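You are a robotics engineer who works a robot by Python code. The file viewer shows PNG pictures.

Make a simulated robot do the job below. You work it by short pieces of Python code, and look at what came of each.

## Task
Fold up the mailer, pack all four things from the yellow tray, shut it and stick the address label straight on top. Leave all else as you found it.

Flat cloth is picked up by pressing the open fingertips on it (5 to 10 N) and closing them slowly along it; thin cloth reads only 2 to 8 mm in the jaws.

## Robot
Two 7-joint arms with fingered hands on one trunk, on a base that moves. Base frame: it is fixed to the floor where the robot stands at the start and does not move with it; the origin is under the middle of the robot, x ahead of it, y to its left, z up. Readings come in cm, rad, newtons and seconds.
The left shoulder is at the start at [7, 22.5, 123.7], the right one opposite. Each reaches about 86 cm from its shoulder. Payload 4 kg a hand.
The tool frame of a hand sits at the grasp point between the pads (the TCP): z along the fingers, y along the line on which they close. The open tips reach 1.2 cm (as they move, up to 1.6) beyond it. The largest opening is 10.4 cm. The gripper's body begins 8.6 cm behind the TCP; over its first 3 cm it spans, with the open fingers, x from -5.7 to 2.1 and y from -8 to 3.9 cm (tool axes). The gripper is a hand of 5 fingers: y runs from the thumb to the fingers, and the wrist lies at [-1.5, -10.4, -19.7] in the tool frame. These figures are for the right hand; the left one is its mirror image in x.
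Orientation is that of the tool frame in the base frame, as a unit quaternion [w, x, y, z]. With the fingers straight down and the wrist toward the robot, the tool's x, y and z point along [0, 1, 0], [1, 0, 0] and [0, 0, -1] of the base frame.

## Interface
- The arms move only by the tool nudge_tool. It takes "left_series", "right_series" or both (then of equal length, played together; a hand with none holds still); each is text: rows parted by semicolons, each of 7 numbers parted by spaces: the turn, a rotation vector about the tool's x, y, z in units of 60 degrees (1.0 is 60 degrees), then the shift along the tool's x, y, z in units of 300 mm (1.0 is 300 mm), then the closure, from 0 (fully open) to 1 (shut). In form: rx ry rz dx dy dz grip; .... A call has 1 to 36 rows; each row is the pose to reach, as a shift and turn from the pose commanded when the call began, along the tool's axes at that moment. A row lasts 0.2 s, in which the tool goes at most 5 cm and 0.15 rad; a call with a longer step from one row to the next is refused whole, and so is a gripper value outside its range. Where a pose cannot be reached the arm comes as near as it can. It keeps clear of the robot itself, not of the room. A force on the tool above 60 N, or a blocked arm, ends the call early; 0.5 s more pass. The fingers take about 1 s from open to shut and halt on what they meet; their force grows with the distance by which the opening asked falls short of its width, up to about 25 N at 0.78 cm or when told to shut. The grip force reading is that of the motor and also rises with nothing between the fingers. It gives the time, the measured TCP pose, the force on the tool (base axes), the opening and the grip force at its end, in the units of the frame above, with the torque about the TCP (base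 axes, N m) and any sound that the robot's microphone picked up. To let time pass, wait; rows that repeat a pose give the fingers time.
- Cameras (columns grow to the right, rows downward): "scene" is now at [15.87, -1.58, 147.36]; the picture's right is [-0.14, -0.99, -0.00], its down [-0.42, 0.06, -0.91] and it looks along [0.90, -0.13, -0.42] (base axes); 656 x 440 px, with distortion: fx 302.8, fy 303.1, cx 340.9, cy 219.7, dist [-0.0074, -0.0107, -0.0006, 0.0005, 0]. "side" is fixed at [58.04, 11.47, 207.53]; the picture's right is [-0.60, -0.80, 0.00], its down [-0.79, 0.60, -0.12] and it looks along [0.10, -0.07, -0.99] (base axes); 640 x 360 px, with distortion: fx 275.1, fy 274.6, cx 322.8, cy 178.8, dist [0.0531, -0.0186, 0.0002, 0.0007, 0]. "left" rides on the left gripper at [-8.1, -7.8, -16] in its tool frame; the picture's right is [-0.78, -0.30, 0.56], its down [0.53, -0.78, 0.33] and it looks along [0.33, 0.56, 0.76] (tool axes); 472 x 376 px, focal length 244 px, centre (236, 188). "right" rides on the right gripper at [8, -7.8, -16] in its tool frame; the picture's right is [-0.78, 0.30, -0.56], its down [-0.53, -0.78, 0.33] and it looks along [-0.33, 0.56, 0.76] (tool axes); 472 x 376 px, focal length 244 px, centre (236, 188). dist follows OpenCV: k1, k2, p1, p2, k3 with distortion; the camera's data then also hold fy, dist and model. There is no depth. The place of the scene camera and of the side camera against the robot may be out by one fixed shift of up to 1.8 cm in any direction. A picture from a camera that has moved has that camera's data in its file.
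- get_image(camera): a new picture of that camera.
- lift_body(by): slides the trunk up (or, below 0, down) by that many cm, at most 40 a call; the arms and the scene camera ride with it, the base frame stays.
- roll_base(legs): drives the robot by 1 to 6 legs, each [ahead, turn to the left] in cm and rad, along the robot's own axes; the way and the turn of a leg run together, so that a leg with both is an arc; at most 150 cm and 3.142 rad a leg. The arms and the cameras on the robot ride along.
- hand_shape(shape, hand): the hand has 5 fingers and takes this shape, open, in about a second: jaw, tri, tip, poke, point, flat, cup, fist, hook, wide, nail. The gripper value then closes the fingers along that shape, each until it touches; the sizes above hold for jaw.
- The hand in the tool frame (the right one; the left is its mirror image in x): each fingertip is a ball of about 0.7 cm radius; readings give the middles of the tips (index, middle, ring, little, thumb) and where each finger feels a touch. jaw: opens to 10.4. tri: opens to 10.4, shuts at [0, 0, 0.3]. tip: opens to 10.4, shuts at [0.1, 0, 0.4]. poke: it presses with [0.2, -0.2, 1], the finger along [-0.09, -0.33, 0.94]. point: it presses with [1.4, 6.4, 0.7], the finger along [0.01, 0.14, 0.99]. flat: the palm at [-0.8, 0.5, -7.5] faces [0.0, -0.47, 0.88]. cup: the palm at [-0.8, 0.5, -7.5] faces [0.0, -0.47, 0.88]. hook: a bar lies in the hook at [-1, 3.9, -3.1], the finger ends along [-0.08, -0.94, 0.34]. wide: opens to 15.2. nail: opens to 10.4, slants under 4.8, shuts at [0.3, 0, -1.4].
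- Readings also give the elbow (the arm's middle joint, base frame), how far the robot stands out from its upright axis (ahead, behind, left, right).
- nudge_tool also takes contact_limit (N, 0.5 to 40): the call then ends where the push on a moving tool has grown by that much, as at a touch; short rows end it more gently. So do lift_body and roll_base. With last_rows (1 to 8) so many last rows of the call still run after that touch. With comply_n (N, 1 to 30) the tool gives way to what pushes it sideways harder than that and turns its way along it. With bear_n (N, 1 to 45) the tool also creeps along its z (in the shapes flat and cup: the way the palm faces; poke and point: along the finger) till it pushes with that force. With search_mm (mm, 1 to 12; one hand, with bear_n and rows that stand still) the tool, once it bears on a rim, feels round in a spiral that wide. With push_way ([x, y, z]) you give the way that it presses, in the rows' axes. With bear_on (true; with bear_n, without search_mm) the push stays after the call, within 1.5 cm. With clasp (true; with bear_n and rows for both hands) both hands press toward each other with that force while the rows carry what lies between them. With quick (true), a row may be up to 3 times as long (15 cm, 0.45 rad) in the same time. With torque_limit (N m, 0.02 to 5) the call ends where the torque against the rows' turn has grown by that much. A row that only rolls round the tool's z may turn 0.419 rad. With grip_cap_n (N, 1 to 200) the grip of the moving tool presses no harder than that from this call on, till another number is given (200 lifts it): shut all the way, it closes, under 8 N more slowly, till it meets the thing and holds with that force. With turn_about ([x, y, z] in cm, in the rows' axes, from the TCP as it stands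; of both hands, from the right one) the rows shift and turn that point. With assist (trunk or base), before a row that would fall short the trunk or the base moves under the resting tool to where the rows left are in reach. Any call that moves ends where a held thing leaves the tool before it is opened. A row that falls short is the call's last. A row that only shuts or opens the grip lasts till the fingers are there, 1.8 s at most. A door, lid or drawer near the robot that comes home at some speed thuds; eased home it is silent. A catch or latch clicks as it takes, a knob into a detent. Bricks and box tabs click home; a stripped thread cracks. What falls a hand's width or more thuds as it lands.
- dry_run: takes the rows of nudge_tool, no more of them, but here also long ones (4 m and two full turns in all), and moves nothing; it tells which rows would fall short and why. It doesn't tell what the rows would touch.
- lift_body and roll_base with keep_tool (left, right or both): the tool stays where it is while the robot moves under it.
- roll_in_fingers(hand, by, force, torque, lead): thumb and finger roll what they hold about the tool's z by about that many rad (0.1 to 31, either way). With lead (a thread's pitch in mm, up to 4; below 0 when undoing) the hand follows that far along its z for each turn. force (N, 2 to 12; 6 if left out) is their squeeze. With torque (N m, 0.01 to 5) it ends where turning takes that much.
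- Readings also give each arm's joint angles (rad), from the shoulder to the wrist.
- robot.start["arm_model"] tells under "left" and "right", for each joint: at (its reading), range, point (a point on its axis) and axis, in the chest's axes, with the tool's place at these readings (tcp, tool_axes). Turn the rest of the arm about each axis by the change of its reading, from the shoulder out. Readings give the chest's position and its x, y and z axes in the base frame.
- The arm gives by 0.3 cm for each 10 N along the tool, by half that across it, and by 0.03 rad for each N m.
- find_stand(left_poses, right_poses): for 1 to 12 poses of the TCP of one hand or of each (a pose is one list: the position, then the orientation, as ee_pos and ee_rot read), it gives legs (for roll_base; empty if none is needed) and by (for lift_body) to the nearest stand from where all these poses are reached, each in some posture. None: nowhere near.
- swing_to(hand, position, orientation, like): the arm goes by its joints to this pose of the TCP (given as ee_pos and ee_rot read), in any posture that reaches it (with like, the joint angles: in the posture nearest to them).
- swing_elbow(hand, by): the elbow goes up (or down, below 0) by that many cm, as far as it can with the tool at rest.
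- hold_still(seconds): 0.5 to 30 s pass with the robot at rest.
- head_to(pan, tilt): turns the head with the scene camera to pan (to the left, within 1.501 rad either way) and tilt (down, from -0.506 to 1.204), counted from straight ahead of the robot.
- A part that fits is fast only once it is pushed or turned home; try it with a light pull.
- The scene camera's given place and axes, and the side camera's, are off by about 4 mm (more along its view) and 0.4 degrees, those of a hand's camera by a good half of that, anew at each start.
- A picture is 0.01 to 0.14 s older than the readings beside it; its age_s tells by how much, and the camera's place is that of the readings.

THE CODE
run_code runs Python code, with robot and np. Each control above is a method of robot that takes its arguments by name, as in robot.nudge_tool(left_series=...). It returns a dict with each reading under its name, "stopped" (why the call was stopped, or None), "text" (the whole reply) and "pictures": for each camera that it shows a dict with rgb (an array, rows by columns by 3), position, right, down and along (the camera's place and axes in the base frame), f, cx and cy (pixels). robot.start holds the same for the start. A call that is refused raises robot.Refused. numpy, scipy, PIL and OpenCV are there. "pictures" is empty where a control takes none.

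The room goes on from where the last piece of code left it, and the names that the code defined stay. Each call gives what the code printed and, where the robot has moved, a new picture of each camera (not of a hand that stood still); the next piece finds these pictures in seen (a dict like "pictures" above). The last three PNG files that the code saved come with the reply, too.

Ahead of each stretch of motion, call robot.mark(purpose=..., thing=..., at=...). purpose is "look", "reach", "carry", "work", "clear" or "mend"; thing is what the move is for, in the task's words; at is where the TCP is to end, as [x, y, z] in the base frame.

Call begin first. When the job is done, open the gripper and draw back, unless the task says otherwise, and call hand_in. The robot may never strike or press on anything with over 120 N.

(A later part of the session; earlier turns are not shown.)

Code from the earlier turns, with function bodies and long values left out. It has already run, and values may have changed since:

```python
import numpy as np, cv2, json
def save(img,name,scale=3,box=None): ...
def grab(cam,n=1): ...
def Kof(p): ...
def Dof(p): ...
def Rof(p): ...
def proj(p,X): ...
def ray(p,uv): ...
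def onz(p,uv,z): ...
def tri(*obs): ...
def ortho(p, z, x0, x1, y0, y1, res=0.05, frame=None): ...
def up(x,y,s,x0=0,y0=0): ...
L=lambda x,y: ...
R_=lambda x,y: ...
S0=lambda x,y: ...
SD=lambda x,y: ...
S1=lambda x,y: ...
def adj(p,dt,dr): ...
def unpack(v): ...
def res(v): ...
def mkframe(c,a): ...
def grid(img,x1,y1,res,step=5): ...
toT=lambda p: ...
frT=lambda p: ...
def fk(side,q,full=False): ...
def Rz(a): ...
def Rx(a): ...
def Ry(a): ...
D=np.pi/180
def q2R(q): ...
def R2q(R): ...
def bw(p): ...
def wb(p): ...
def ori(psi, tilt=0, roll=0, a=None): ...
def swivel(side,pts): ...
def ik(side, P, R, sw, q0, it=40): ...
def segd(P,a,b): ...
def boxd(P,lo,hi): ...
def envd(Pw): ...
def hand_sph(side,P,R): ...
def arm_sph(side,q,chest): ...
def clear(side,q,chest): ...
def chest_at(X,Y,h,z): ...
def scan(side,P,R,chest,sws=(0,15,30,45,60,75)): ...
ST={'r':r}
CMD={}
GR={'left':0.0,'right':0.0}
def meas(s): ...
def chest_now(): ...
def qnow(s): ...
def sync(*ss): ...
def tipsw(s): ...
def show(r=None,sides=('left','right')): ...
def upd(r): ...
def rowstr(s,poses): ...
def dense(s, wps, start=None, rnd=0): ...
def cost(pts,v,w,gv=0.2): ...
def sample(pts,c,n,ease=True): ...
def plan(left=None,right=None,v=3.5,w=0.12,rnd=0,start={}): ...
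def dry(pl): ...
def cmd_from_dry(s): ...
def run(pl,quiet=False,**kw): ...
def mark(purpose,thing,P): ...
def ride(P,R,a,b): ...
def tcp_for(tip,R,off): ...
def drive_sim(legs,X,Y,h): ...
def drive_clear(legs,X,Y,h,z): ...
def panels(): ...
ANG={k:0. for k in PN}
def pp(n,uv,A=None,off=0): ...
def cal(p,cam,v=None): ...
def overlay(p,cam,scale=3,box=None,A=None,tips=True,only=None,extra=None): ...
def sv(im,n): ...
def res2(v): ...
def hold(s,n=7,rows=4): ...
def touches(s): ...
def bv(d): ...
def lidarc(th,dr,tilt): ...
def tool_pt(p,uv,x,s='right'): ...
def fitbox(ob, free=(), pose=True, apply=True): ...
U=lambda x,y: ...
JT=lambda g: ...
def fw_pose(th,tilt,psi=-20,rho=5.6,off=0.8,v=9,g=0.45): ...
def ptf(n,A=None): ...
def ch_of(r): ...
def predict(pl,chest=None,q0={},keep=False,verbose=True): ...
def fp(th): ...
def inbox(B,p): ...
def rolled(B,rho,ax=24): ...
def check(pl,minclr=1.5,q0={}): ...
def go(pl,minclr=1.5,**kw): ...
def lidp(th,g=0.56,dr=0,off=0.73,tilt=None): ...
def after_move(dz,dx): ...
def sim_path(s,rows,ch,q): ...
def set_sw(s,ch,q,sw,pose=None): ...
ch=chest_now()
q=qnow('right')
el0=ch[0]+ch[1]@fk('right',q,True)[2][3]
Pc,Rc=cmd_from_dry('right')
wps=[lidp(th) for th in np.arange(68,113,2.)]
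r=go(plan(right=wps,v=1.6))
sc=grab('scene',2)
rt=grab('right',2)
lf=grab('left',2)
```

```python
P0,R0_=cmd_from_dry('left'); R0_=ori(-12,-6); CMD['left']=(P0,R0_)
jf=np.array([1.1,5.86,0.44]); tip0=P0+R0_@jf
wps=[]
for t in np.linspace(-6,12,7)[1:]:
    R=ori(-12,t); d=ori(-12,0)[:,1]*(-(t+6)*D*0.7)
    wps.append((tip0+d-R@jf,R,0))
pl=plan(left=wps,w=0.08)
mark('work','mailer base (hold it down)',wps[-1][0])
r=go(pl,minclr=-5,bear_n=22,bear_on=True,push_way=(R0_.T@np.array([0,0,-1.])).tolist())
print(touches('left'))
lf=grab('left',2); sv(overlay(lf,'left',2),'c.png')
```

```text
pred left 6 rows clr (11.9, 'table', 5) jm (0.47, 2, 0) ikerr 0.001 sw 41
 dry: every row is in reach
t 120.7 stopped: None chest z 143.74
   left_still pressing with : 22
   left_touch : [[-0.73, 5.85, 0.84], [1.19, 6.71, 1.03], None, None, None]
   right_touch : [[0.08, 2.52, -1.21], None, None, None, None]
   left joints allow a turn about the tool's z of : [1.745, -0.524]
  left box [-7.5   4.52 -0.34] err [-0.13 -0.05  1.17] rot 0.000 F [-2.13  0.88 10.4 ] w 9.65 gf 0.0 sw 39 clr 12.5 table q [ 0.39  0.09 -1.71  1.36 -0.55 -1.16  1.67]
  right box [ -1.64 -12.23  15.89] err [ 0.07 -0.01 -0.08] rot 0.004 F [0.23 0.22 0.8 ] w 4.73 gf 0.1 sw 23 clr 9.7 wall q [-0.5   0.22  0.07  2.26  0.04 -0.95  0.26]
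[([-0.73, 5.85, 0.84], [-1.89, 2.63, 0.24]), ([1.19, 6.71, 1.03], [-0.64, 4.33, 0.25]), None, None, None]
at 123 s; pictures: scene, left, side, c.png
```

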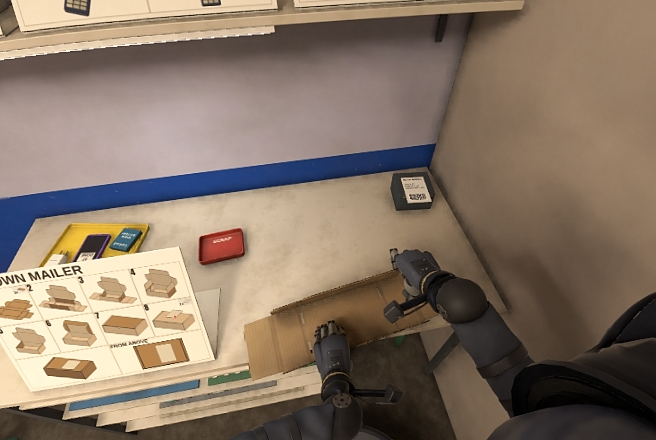

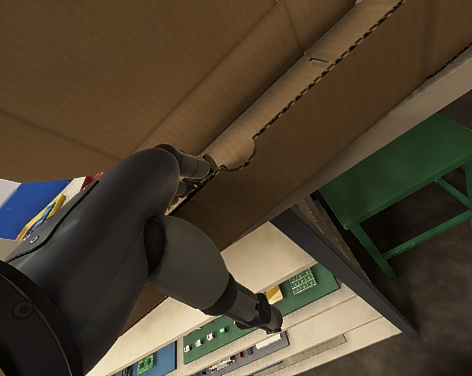

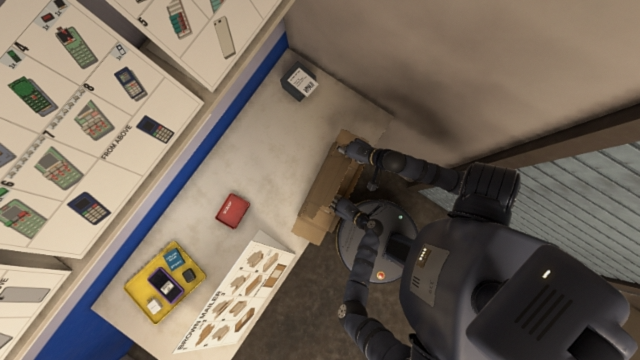

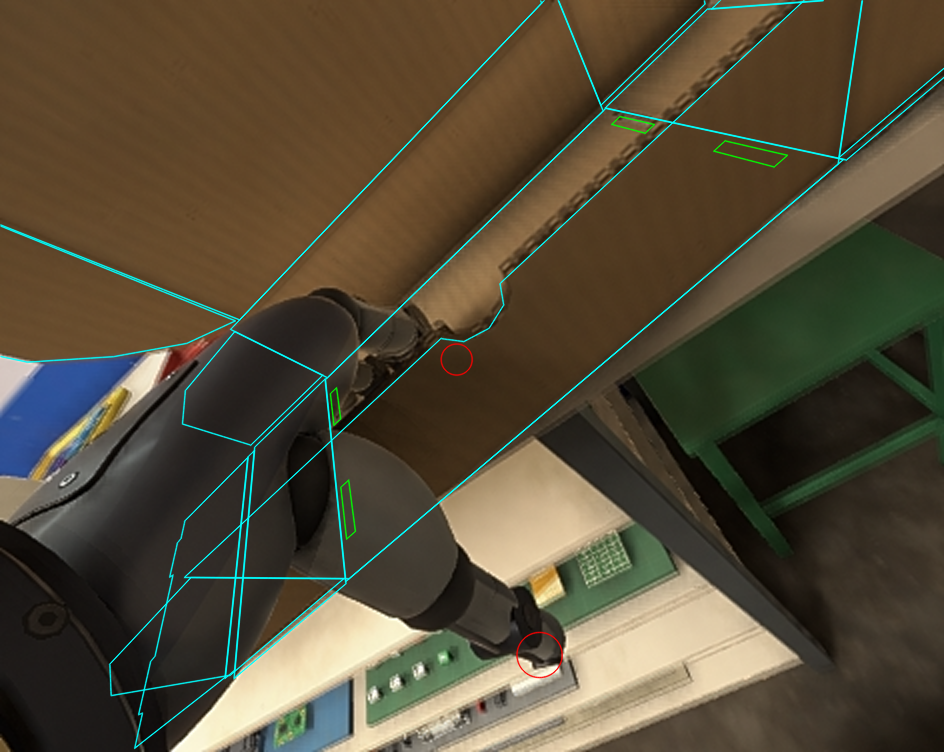

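```python
wps=[lidp(th,dr=np.interp(th,[112,124],[0,-0.3]),tilt=np.interp(th,[112,140],[10.5,14])) for th in np.arange(114,135,2.)]
mark('work','mailer back wall and lid',wps[-1][0])
r=go(plan(right=wps,v=1.3))
print(touches('right'))
sc=grab('scene',2); ANG['B']=128; ANG['lid']=11
sv(overlay(sc,'scene',4,(200,200,500,440)),'a.png')
rt=grab('right',2); sv(overlay(rt,'right',2),'b.png')
lf=grab('left',2); sv(overlay(lf,'left',2),'c.png')
```

```text
pred right 7 rows clr (9.5, 'wall', 0) jm (0.25, 4, 1) ikerr 0.001 sw 28
 dry: every row is in reach
t 127.0 stopped: None chest z 143.68
   left_still pressing with : 22
   left_touch : [[-0.56, 5.27, 0.86], [1.09, 6.26, 1.13], None, None, None]
   right_touch : [[-0.38, 2.56, -0.65], None, None, None, None]
   right joints allow a turn about the tool's z of : [0.349, -1.222]
  left box [-7.17  4.32 -0.25] err [ 0.2  -0.26  1.26] rot 0.027 F [ 2.04  1.98 22.4 ] w 9.58 gf 0.1 sw 39 clr 12.2 table q [ 0.39  0.08 -1.71  1.34 -0.58 -1.15  1.69]
  right box [ -7.58 -12.26  11.95] err [ 0.   -0.03  0.02] rot 0.008 F [0.05 0.09 0.1 ] w 4.57 gf 0.1 sw 32 clr 8.1 wall q [-0.73  0.22  0.04  2.22 -0.12 -0.65  0.4 ]
[([-0.38, 2.56, -0.65], [-5.26, -12.76, 13.17]), None, None, None, None]
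at 132 s; pictures: scene, right, side, a.png, b.png, c.png
```

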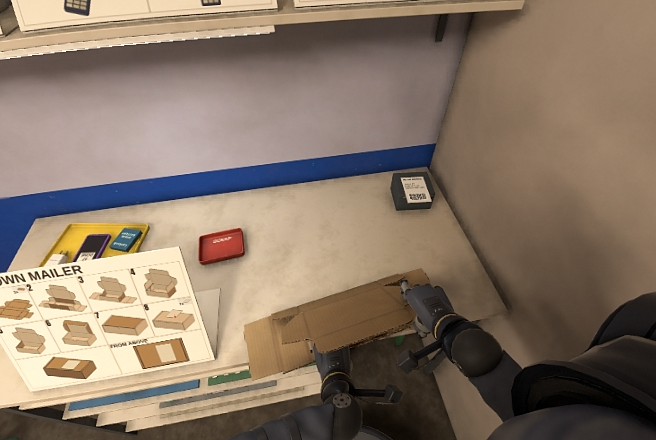

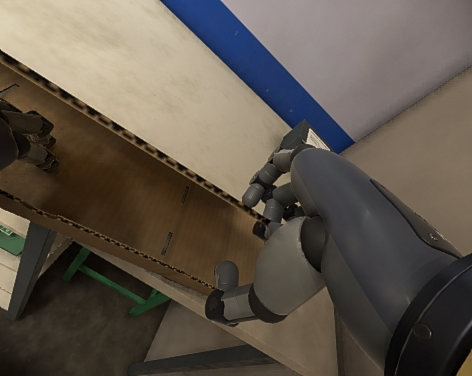

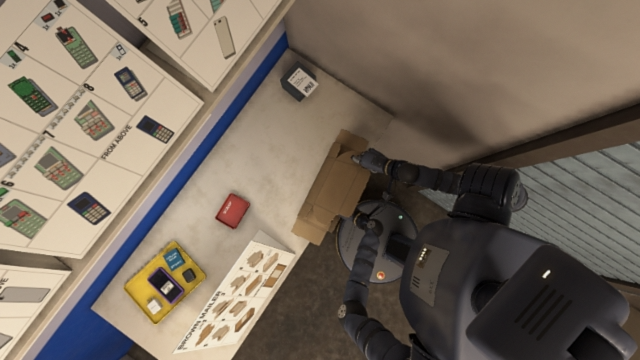

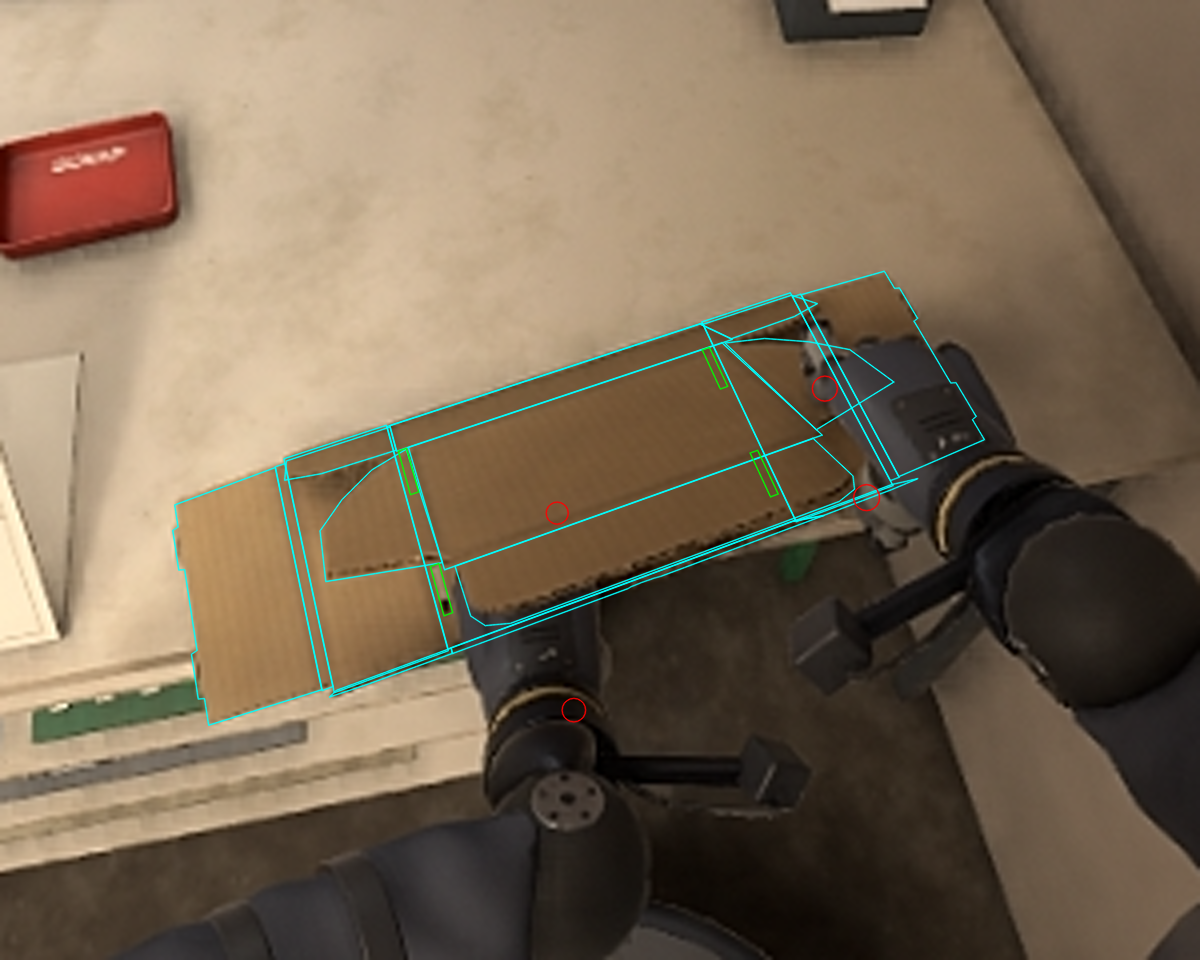

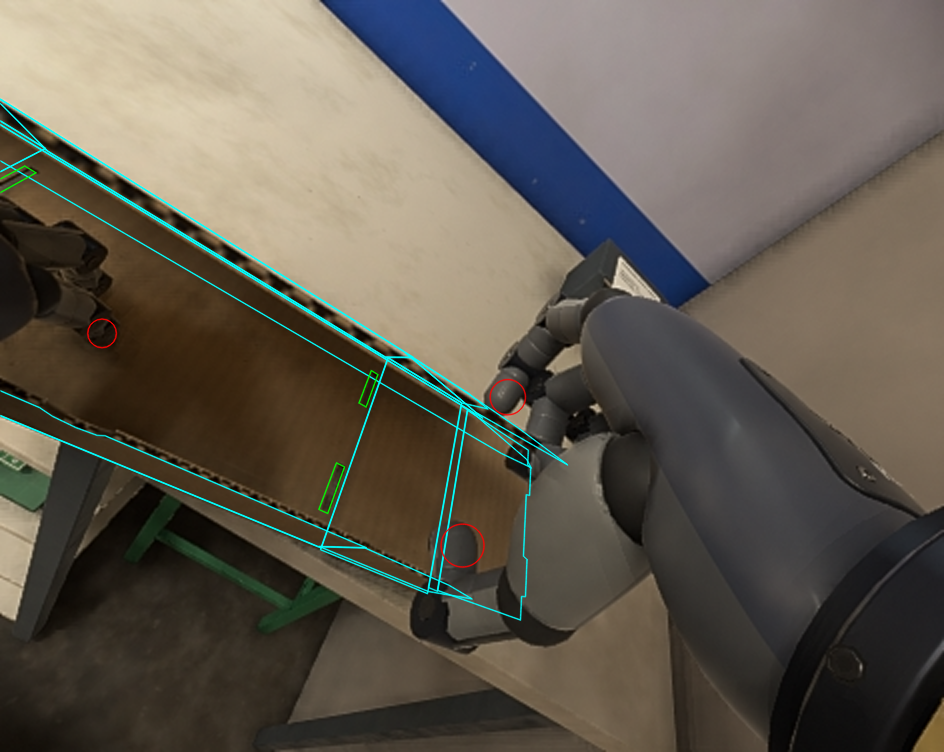

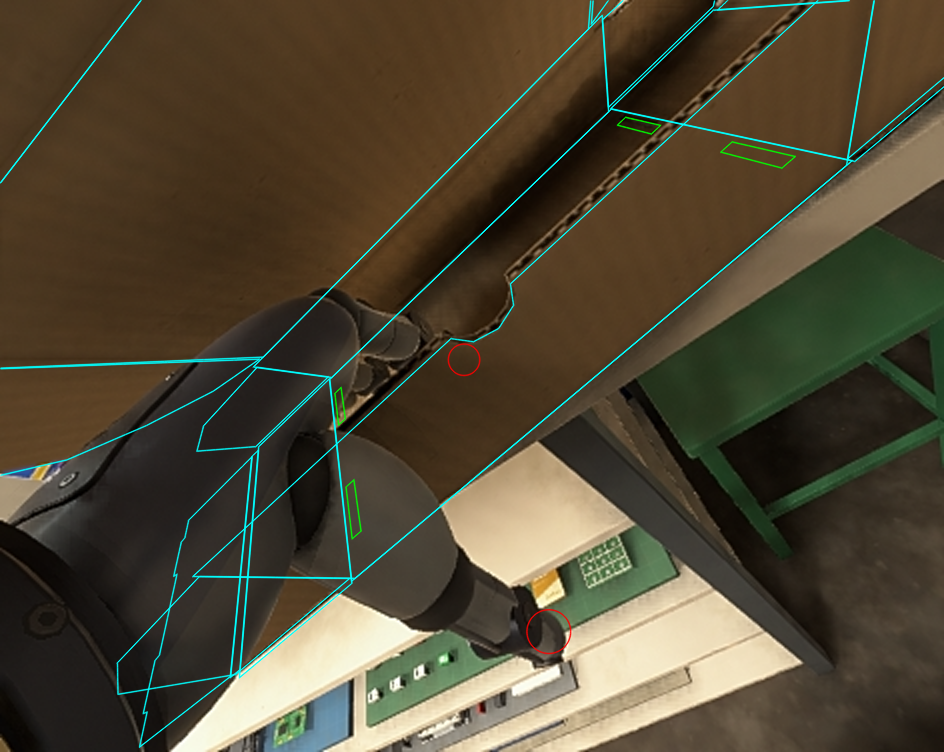

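```python
wps=[lidp(th,dr=-0.3,tilt=13.5) for th in (136,138,140,141)]
mark('work','mailer back wall and lid',wps[-1][0])
r=go(plan(right=wps,v=0.6),contact_limit=3)
print(touches('right'))
rt=grab('right',1); 
P,R=meas('right'); c=wb(P+R@np.array([0.12,3.0,-1.37])); thn=np.degrees(np.arctan2(c[2]-0.1,c[0]-7.38))+2.2; print('chord',thn)
wps=[lidp(th,dr=np.interp(th,[100,124],[0,-0.3]),tilt=np.interp(th,[62,112,140],[-6,10.5,13.5])) for th in np.arange(thn-2,63,-3.)]
mark('clear','mailer back wall and lid',wps[-1][0])
r=go(plan(right=wps,v=2.4))
print(touches('right'))
sc=grab('scene',2); ANG['B']=70; ANG['lid']=0
sv(overlay(sc,'scene',4,(200,150,500,400)),'a.png')
rt=grab('right',2); sv(overlay(rt,'right',2),'b.png')
lf=grab('left',2); sv(overlay(lf,'left',2),'c.png')
```

```text
pred right 6 rows clr (8.0, 'wall', 0) jm (0.3, 4, 0) ikerr 0.000 sw 35
 dry: every row is in reach
t 135.7 stopped: None chest z 143.68
   left_still pressing with : 22
   left_touch : [[-0.53, 5.2, 0.93], [1.09, 6.18, 1.05], None, None, None]
   right_touch : [[0.37, 2.67, -0.54], None, None, None, None]
   right joints allow a turn about the tool's z of : [0.349, -1.222]
  left box [-7.21  4.35 -0.28] err [ 0.16 -0.23  1.23] rot 0.029 F [ 1.78  2.57 23.5 ] w 9.58 gf 0.0 sw 39 clr 12.3 table q [ 0.39  0.08 -1.71  1.34 -0.58 -1.15  1.69]
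  right box [ -9.16 -12.28  10.38] err [ 0.01 -0.05  0.08] rot 0.003 F [ 0.25 -1.03  2.  ] w 4.59 gf 0.1 sw 37 clr 7.6 wall q [-0.78  0.23  0.03  2.18 -0.18 -0.56  0.47]
[([0.37, 2.67, -0.54], [-6.67, -12.04, 11.52]), None, None, None, None]
chord 140.74877019314155
 pred right 12 rows clr (5.6, 'wall', 3) jm (0.25, 4, 3) ikerr 0.001 sw 27
 dry: every row is in reach
t 140.2 stopped: None chest z 143.68
   left_still pressing with : 22
   left_touch : [[-0.58, 5.23, 0.9], [1.09, 6.18, 1.09], None, None, None]
   right_touch : [None, [-0.85, 1.65, -2.32], None, None, None]
   right joints allow a turn about the tool's z of : [3.142, -3.142]
  left box [-7.23  4.32 -0.29] err [ 0.15 -0.25  1.22] rot 0.029 F [ 0.92  1.78 23.4 ] w 9.57 gf 0.1 sw 39 clr 12.3 table q [ 0.39  0.08 -1.71  1.34 -0.58 -1.15  1.69]
  right box [ 13.48 -12.26  16.23] err [ 0.16 -0.06  0.49] rot 0.005 F [ 2.31 -0.97  5.3 ] w 4.54 gf 0.2 sw 27 clr 13.7 wall q [ 0.2   0.38 -0.13  1.75  0.24 -1.36  0.31]
[None, ([-0.85, 1.65, -2.32], [15.29, -13.19, 18.39]), None, None, None]
at 146 s; pictures: scene, right, side, a.png, b.png, c.png
```

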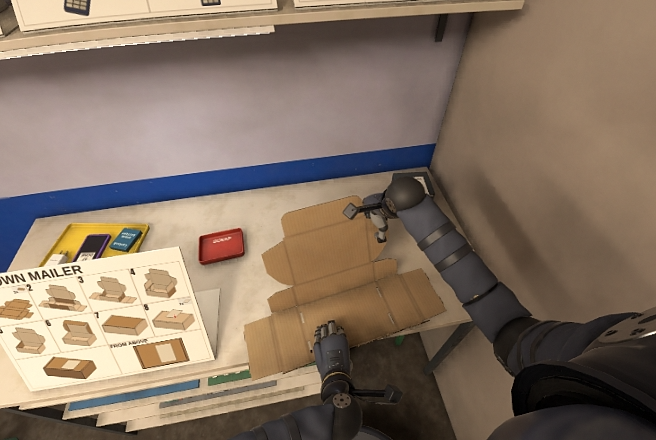

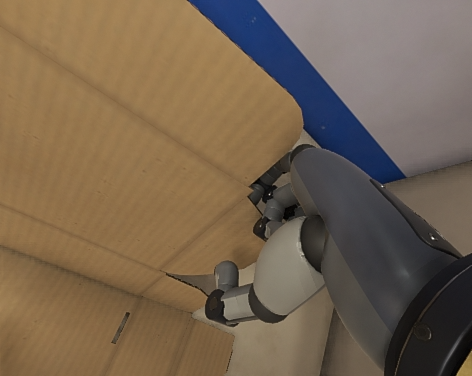

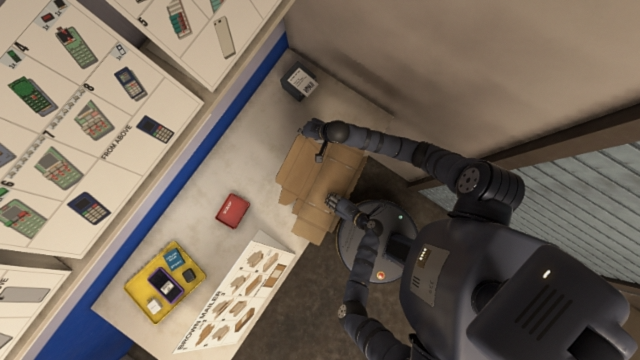

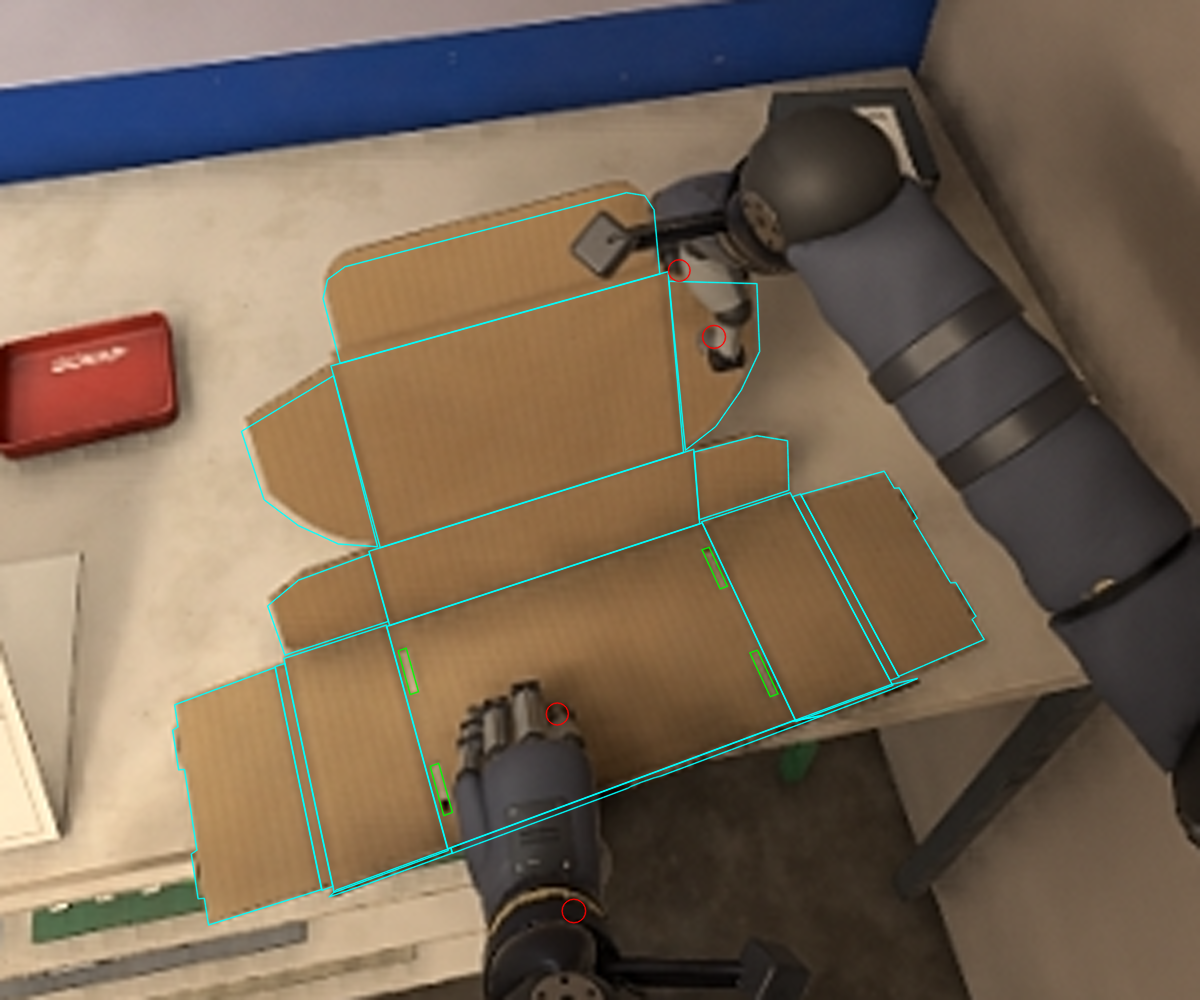

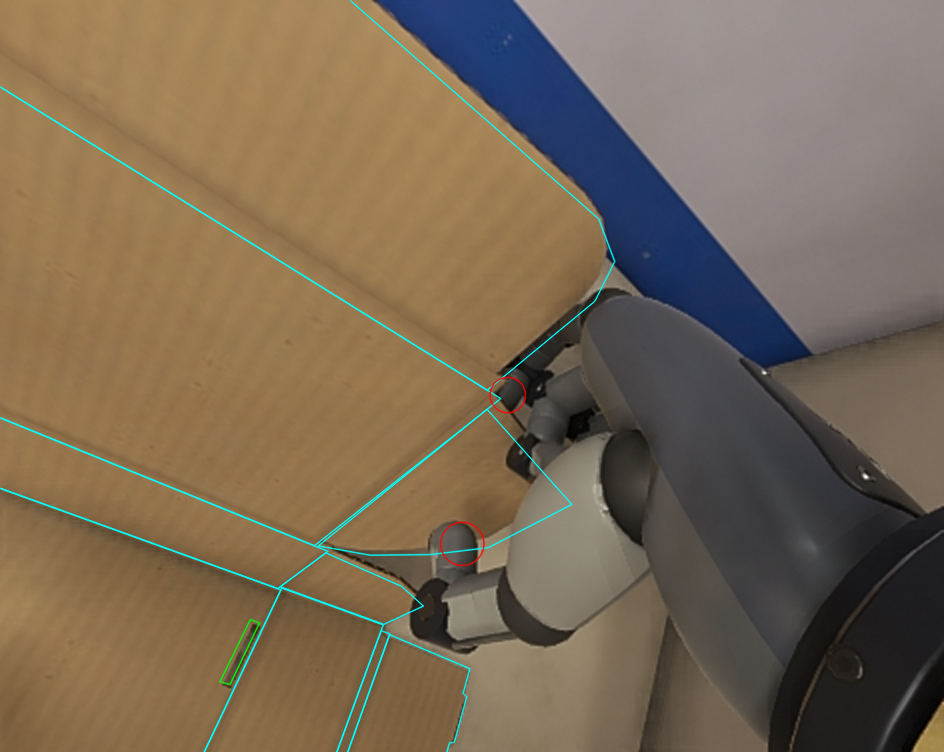

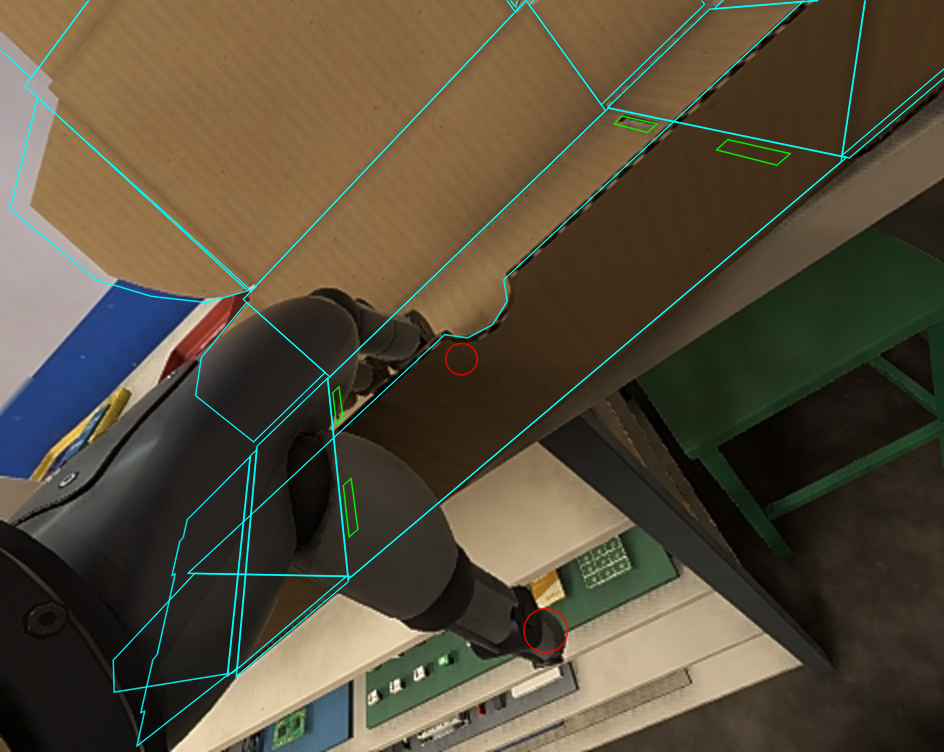

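```python
PTR=np.array([1.4,6.35,0.]); PTL=np.array([-1.4,6.35,0.])
P0,R0_=CMD['right']
Rb=ori(0,-15,20)
pre=tcp_for([13.0,-20.0,9.0],Rb,PTR)
wps=[(P0+bv([0.3,-0.5,2.2]),None,0.56),(P0+bv([0.0,-7.5,2.5]),ori(-2,-9,8),0.56),(pre,Rb,0.56)]
mark('reach','mailer back right ear',pre)
r=go(plan(right=wps,v=3.0,rnd=1.5))
r=upd(robot.hand_shape(shape='point',hand='right')); GR['right']=0; show(r); print(r['right_fingertips'])
sc=grab('scene',3); ANG['B']=66; ANG['lid']=0
sv(overlay(sc,'scene',4,(200,150,500,400)),'a.png')
rt=grab('right',2); sv(overlay(rt,'right',2),'b.png')
lf=grab('left',2); sv(overlay(lf,'left',2),'c.png')
```

```text
pred right 8 rows clr (8.7, 'wall', 7) jm (0.61, 6, 1) ikerr 0.001 sw 34
 dry: every row is in reach
t 149.4 stopped: None chest z 143.68
   left_still pressing with : 22
   left_touch : [[-0.6, 5.25, 0.86], [1.12, 6.18, 1.09], None, None, None]
   right joints allow a turn about the tool's z of : [1.745, -1.571]
  left box [-7.2   4.31 -0.28] err [ 0.17 -0.27  1.23] rot 0.027 F [ 0.91  0.88 23.9 ] w 9.57 gf 0.0 sw 39 clr 12.2 table q [ 0.39  0.08 -1.71  1.34 -0.58 -1.15  1.69]
  right box [  6.8  -21.42  10.16] err [ 0.06 -0.11 -0.02] rot 0.003 F [-0.56 -1.29  0.  ] w 4.54 gf 0.1 sw 35 clr 8.7 wall q [ 0.02  0.5   0.2   1.52  0.82 -1.28  0.  ]
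t 151.4 stopped: None chest z 143.68
   left_still pressing with : 22
   left_touch : [[-0.64, 5.1, 0.81], [1.12, 6.22, 1.09], None, None, None]
  left box [-7.19  4.31 -0.26] err [ 0.18 -0.27  1.25] rot 0.029 F [ 1.69  2.39 23.4 ] w 9.59 gf 0.1 sw 39 clr 12.2 table q [ 0.39  0.08 -1.71  1.34 -0.58 -1.15  1.69]
  right box [  6.83 -21.43  10.21] err [ 0.09 -0.11  0.03] rot 0.004 F [ 0.66 -0.68  0.2 ] w 0.02 gf 0.0 sw 35 clr 8.7 wall q [ 0.02  0.5   0.2   1.52  0.82 -1.28  0.  ]
[[1.45, 6.38, 0.09], [-1.02, -0.78, -5.19], [-2.49, -0.97, -5.75], [-3.74, -0.97, -6.21], [1.86, 3.36, -2.84]]
at 158 s; pictures: scene, right, side, a.png, b.png, c.png
```

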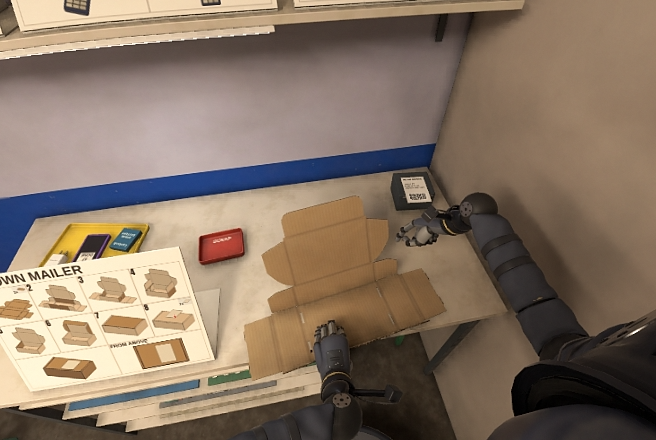

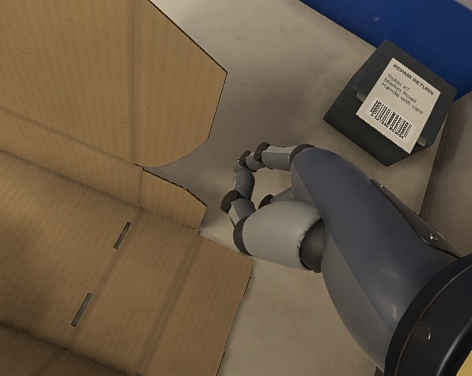

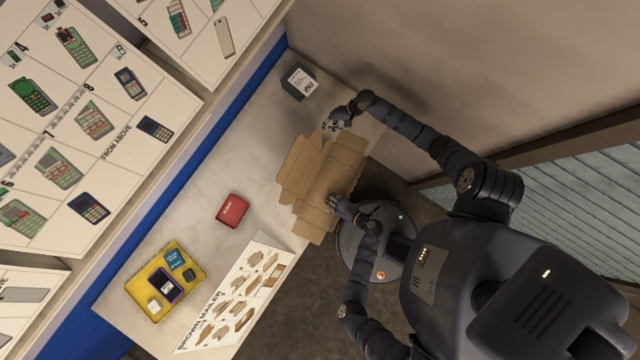

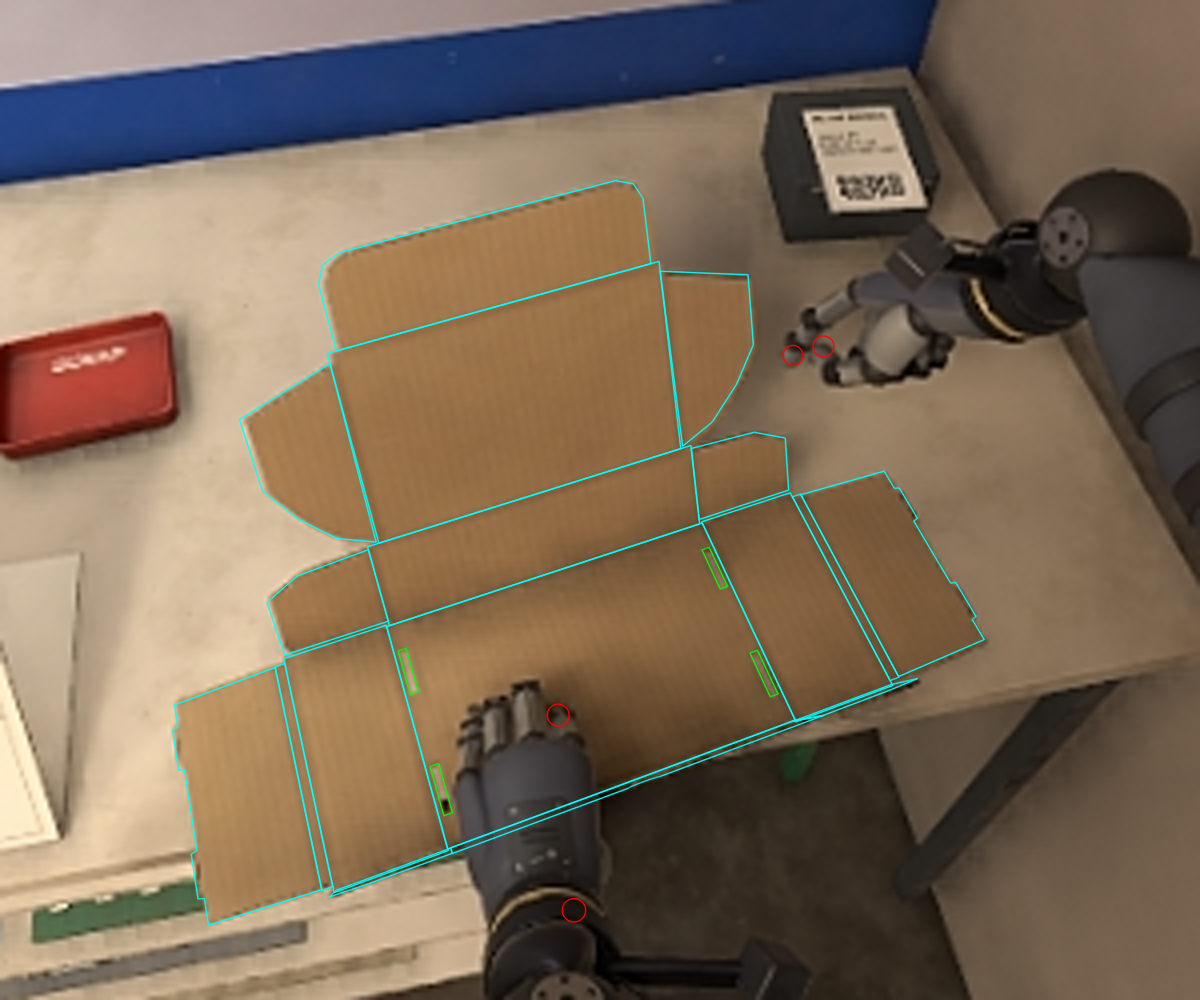

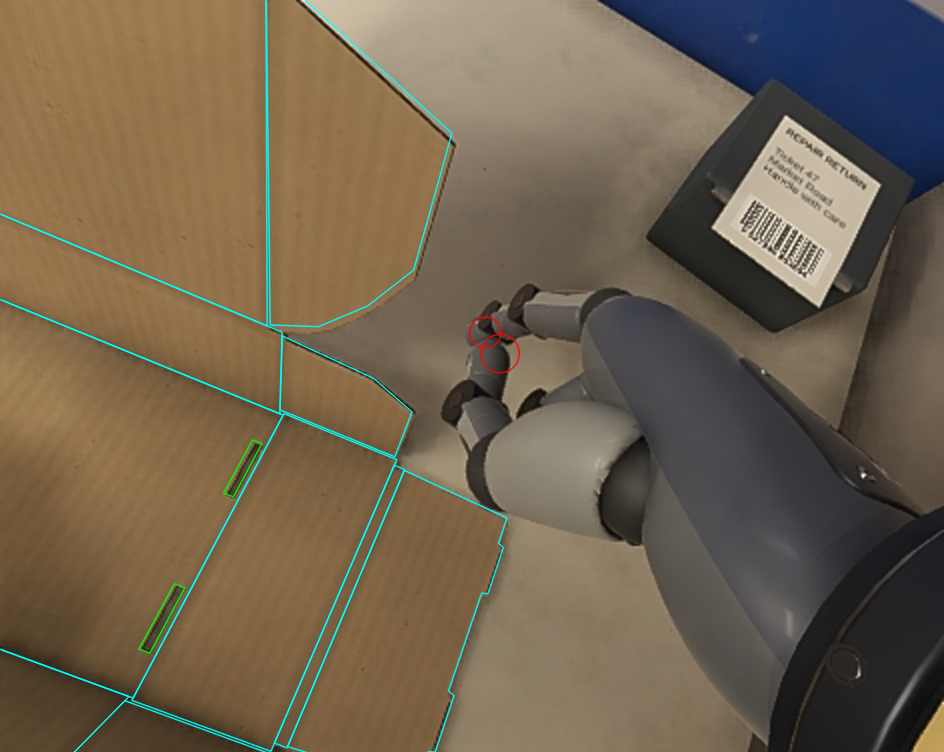

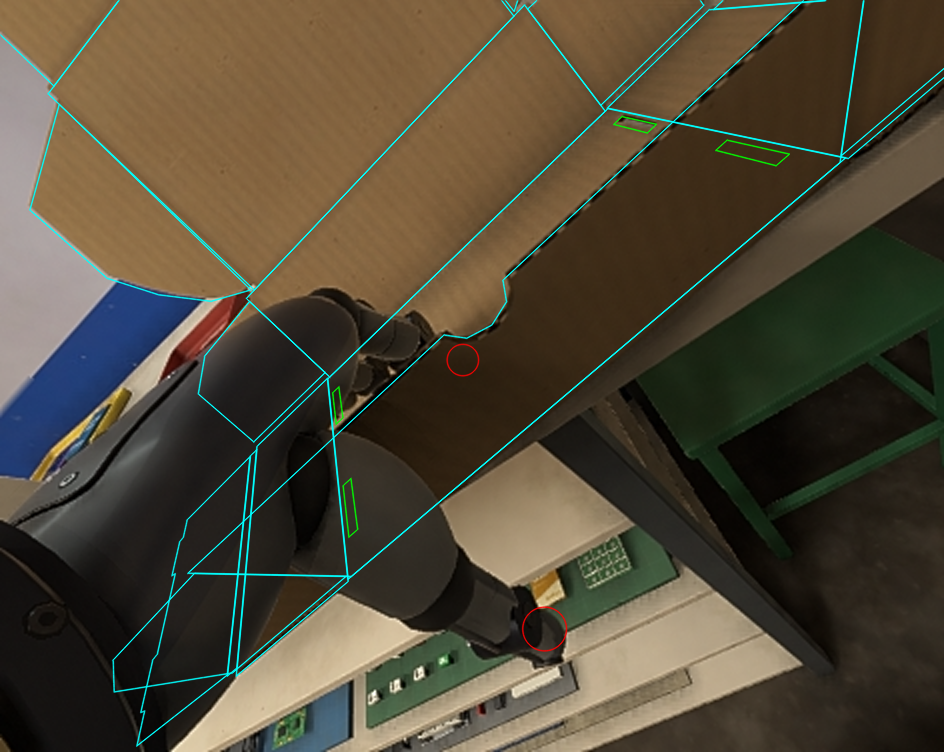

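```python
LAB=[(rt,'right'),(sc,'scene')]
def earp(name,al,wall,R,a=4.6,s=4.3,off=-0.8,side='right'):
    A=dict(ANG); A[name]=al; A[name[1]]=wall
    uv=((7.4+s)*(1 if name[1]=='B' else -1),(11.3+a)*(1 if name[2]=='L' else -1))
    c=pp(name,uv,A,off)[0]
    return (tcp_for(c,R,PTR if side=='right' else PTL),R,0)
ANG['B']=66;ANG['lid']=0
als=[0,10,20,30,45,60,75,90,105,118,128]
Bw=lambda al: np.interp(al,[0,20,45,90,128],[66,82,79,66,57])
wps=[earp('eBR',0,66,Rb,a=7.5,s=5.0,off=-2.8),earp('eBR',0,66,Rb,off=-1.9)]
for w in wps+[earp('eBR',al,Bw(al),Rb) for al in als]: print(wb(w[0]+Rb@PTR))
mark('reach','mailer back right ear',wps[-1][0])
r=go(plan(right=wps,v=2.5,rnd=1.0))
wps=[earp('eBR',al,Bw(al),Rb) for al in als]
mark('work','mailer back right ear',wps[-1][0])
r=go(plan(right=wps,v=1.2),contact_limit=8)
print(touches('right'))
A=dict(ANG); A['eBR']=128; A['B']=57
sc=grab('scene',2); sv(overlay(sc,'scene',4,(200,150,500,400),A=A),'a.png')
rt=grab('right',2); sv(overlay(rt,'right',2,A=A),'b.png')
lf=grab('left',2); sv(overlay(lf,'left',2,A=A),'c.png')
```

```text
[ 11.99 -18.8    3.53]
[ 10.88 -15.9    3.26]
[  9.88 -15.9    3.7 ]
[  8.57 -15.97   4.24]
[  7.18 -15.9    4.47]
[  6.5  -15.68   4.6 ]
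[  5.58 -15.12   4.83]
[  5.08 -14.29   5.19]
[  4.86 -13.26   5.57]
[  4.95 -12.1    5.9 ]
[  5.27 -10.88   6.06]
[ 5.77 -9.85  6.06]
[ 6.29 -9.1   5.95]
 pred right 4 rows clr (9.3, 'wall', 0) jm (0.78, 6, 0) ikerr 0.001 sw 32
 dry: every row is in reach
t 160.4 stopped: None chest z 143.68
   left_still pressing with : 22
   left_touch : [[-0.66, 5.15, 0.9], [1.2, 6.17, 1.08], None, None, None]
   right joints allow a turn about the tool's z of : [2.618, -1.571]
  left box [-7.21  4.31 -0.27] err [ 0.16 -0.27  1.24] rot 0.027 F [ 0.53  2.32 24.7 ] w 9.6 gf 0.0 sw 39 clr 12.3 table q [ 0.39  0.08 -1.71  1.34 -0.58 -1.15  1.69]
  right box [  4.76 -17.29   4.4 ] err [ 0.13 -0.07 -0.04] rot 0.004 F [-0.05 -0.54  0.9 ] w 9.6 gf 0.0 sw 32 clr 11.2 wall q [-0.04  0.4   0.14  1.48  0.74 -1.14 -0.01]
 pred right 12 rows clr (9.9, 'wall', 6) jm (0.71, 2, 11) ikerr 0.001 sw 28
 dry: every row is in reach
t 166.7 stopped: None chest z 143.68
   left_still pressing with : 22
   left_touch : [[-0.58, 5.16, 0.87], [1.15, 6.22, 1.11], None, None, None]
   right_touch : [[1.96, 6.71, 0.43], None, None, None, None]
   right joints allow a turn about the tool's z of : [1.745, -3.142]
  left box [-7.22  4.3  -0.27] err [ 0.16 -0.28  1.24] rot 0.027 F [ 0.86  1.02 23.1 ] w 9.6 gf 0.0 sw 39 clr 12.2 table q [ 0.39  0.08 -1.71  1.34 -0.58 -1.15  1.69]
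  right box [ -0.02 -10.44   7.08] err [-0.05 -0.02 -0.05] rot 0.004 F [-0.02 -1.34  0.9 ] w 9.6 gf 0.1 sw 28 clr 12.2 wall q [-0.2   0.31  0.1   1.8   0.59 -1.2   0.17]
[([1.96, 6.71, 0.43], [6.53, -8.45, 5.6]), None, None, None, None]
at 172 s; pictures: scene, right, side, a.png, b.png, c.png
```

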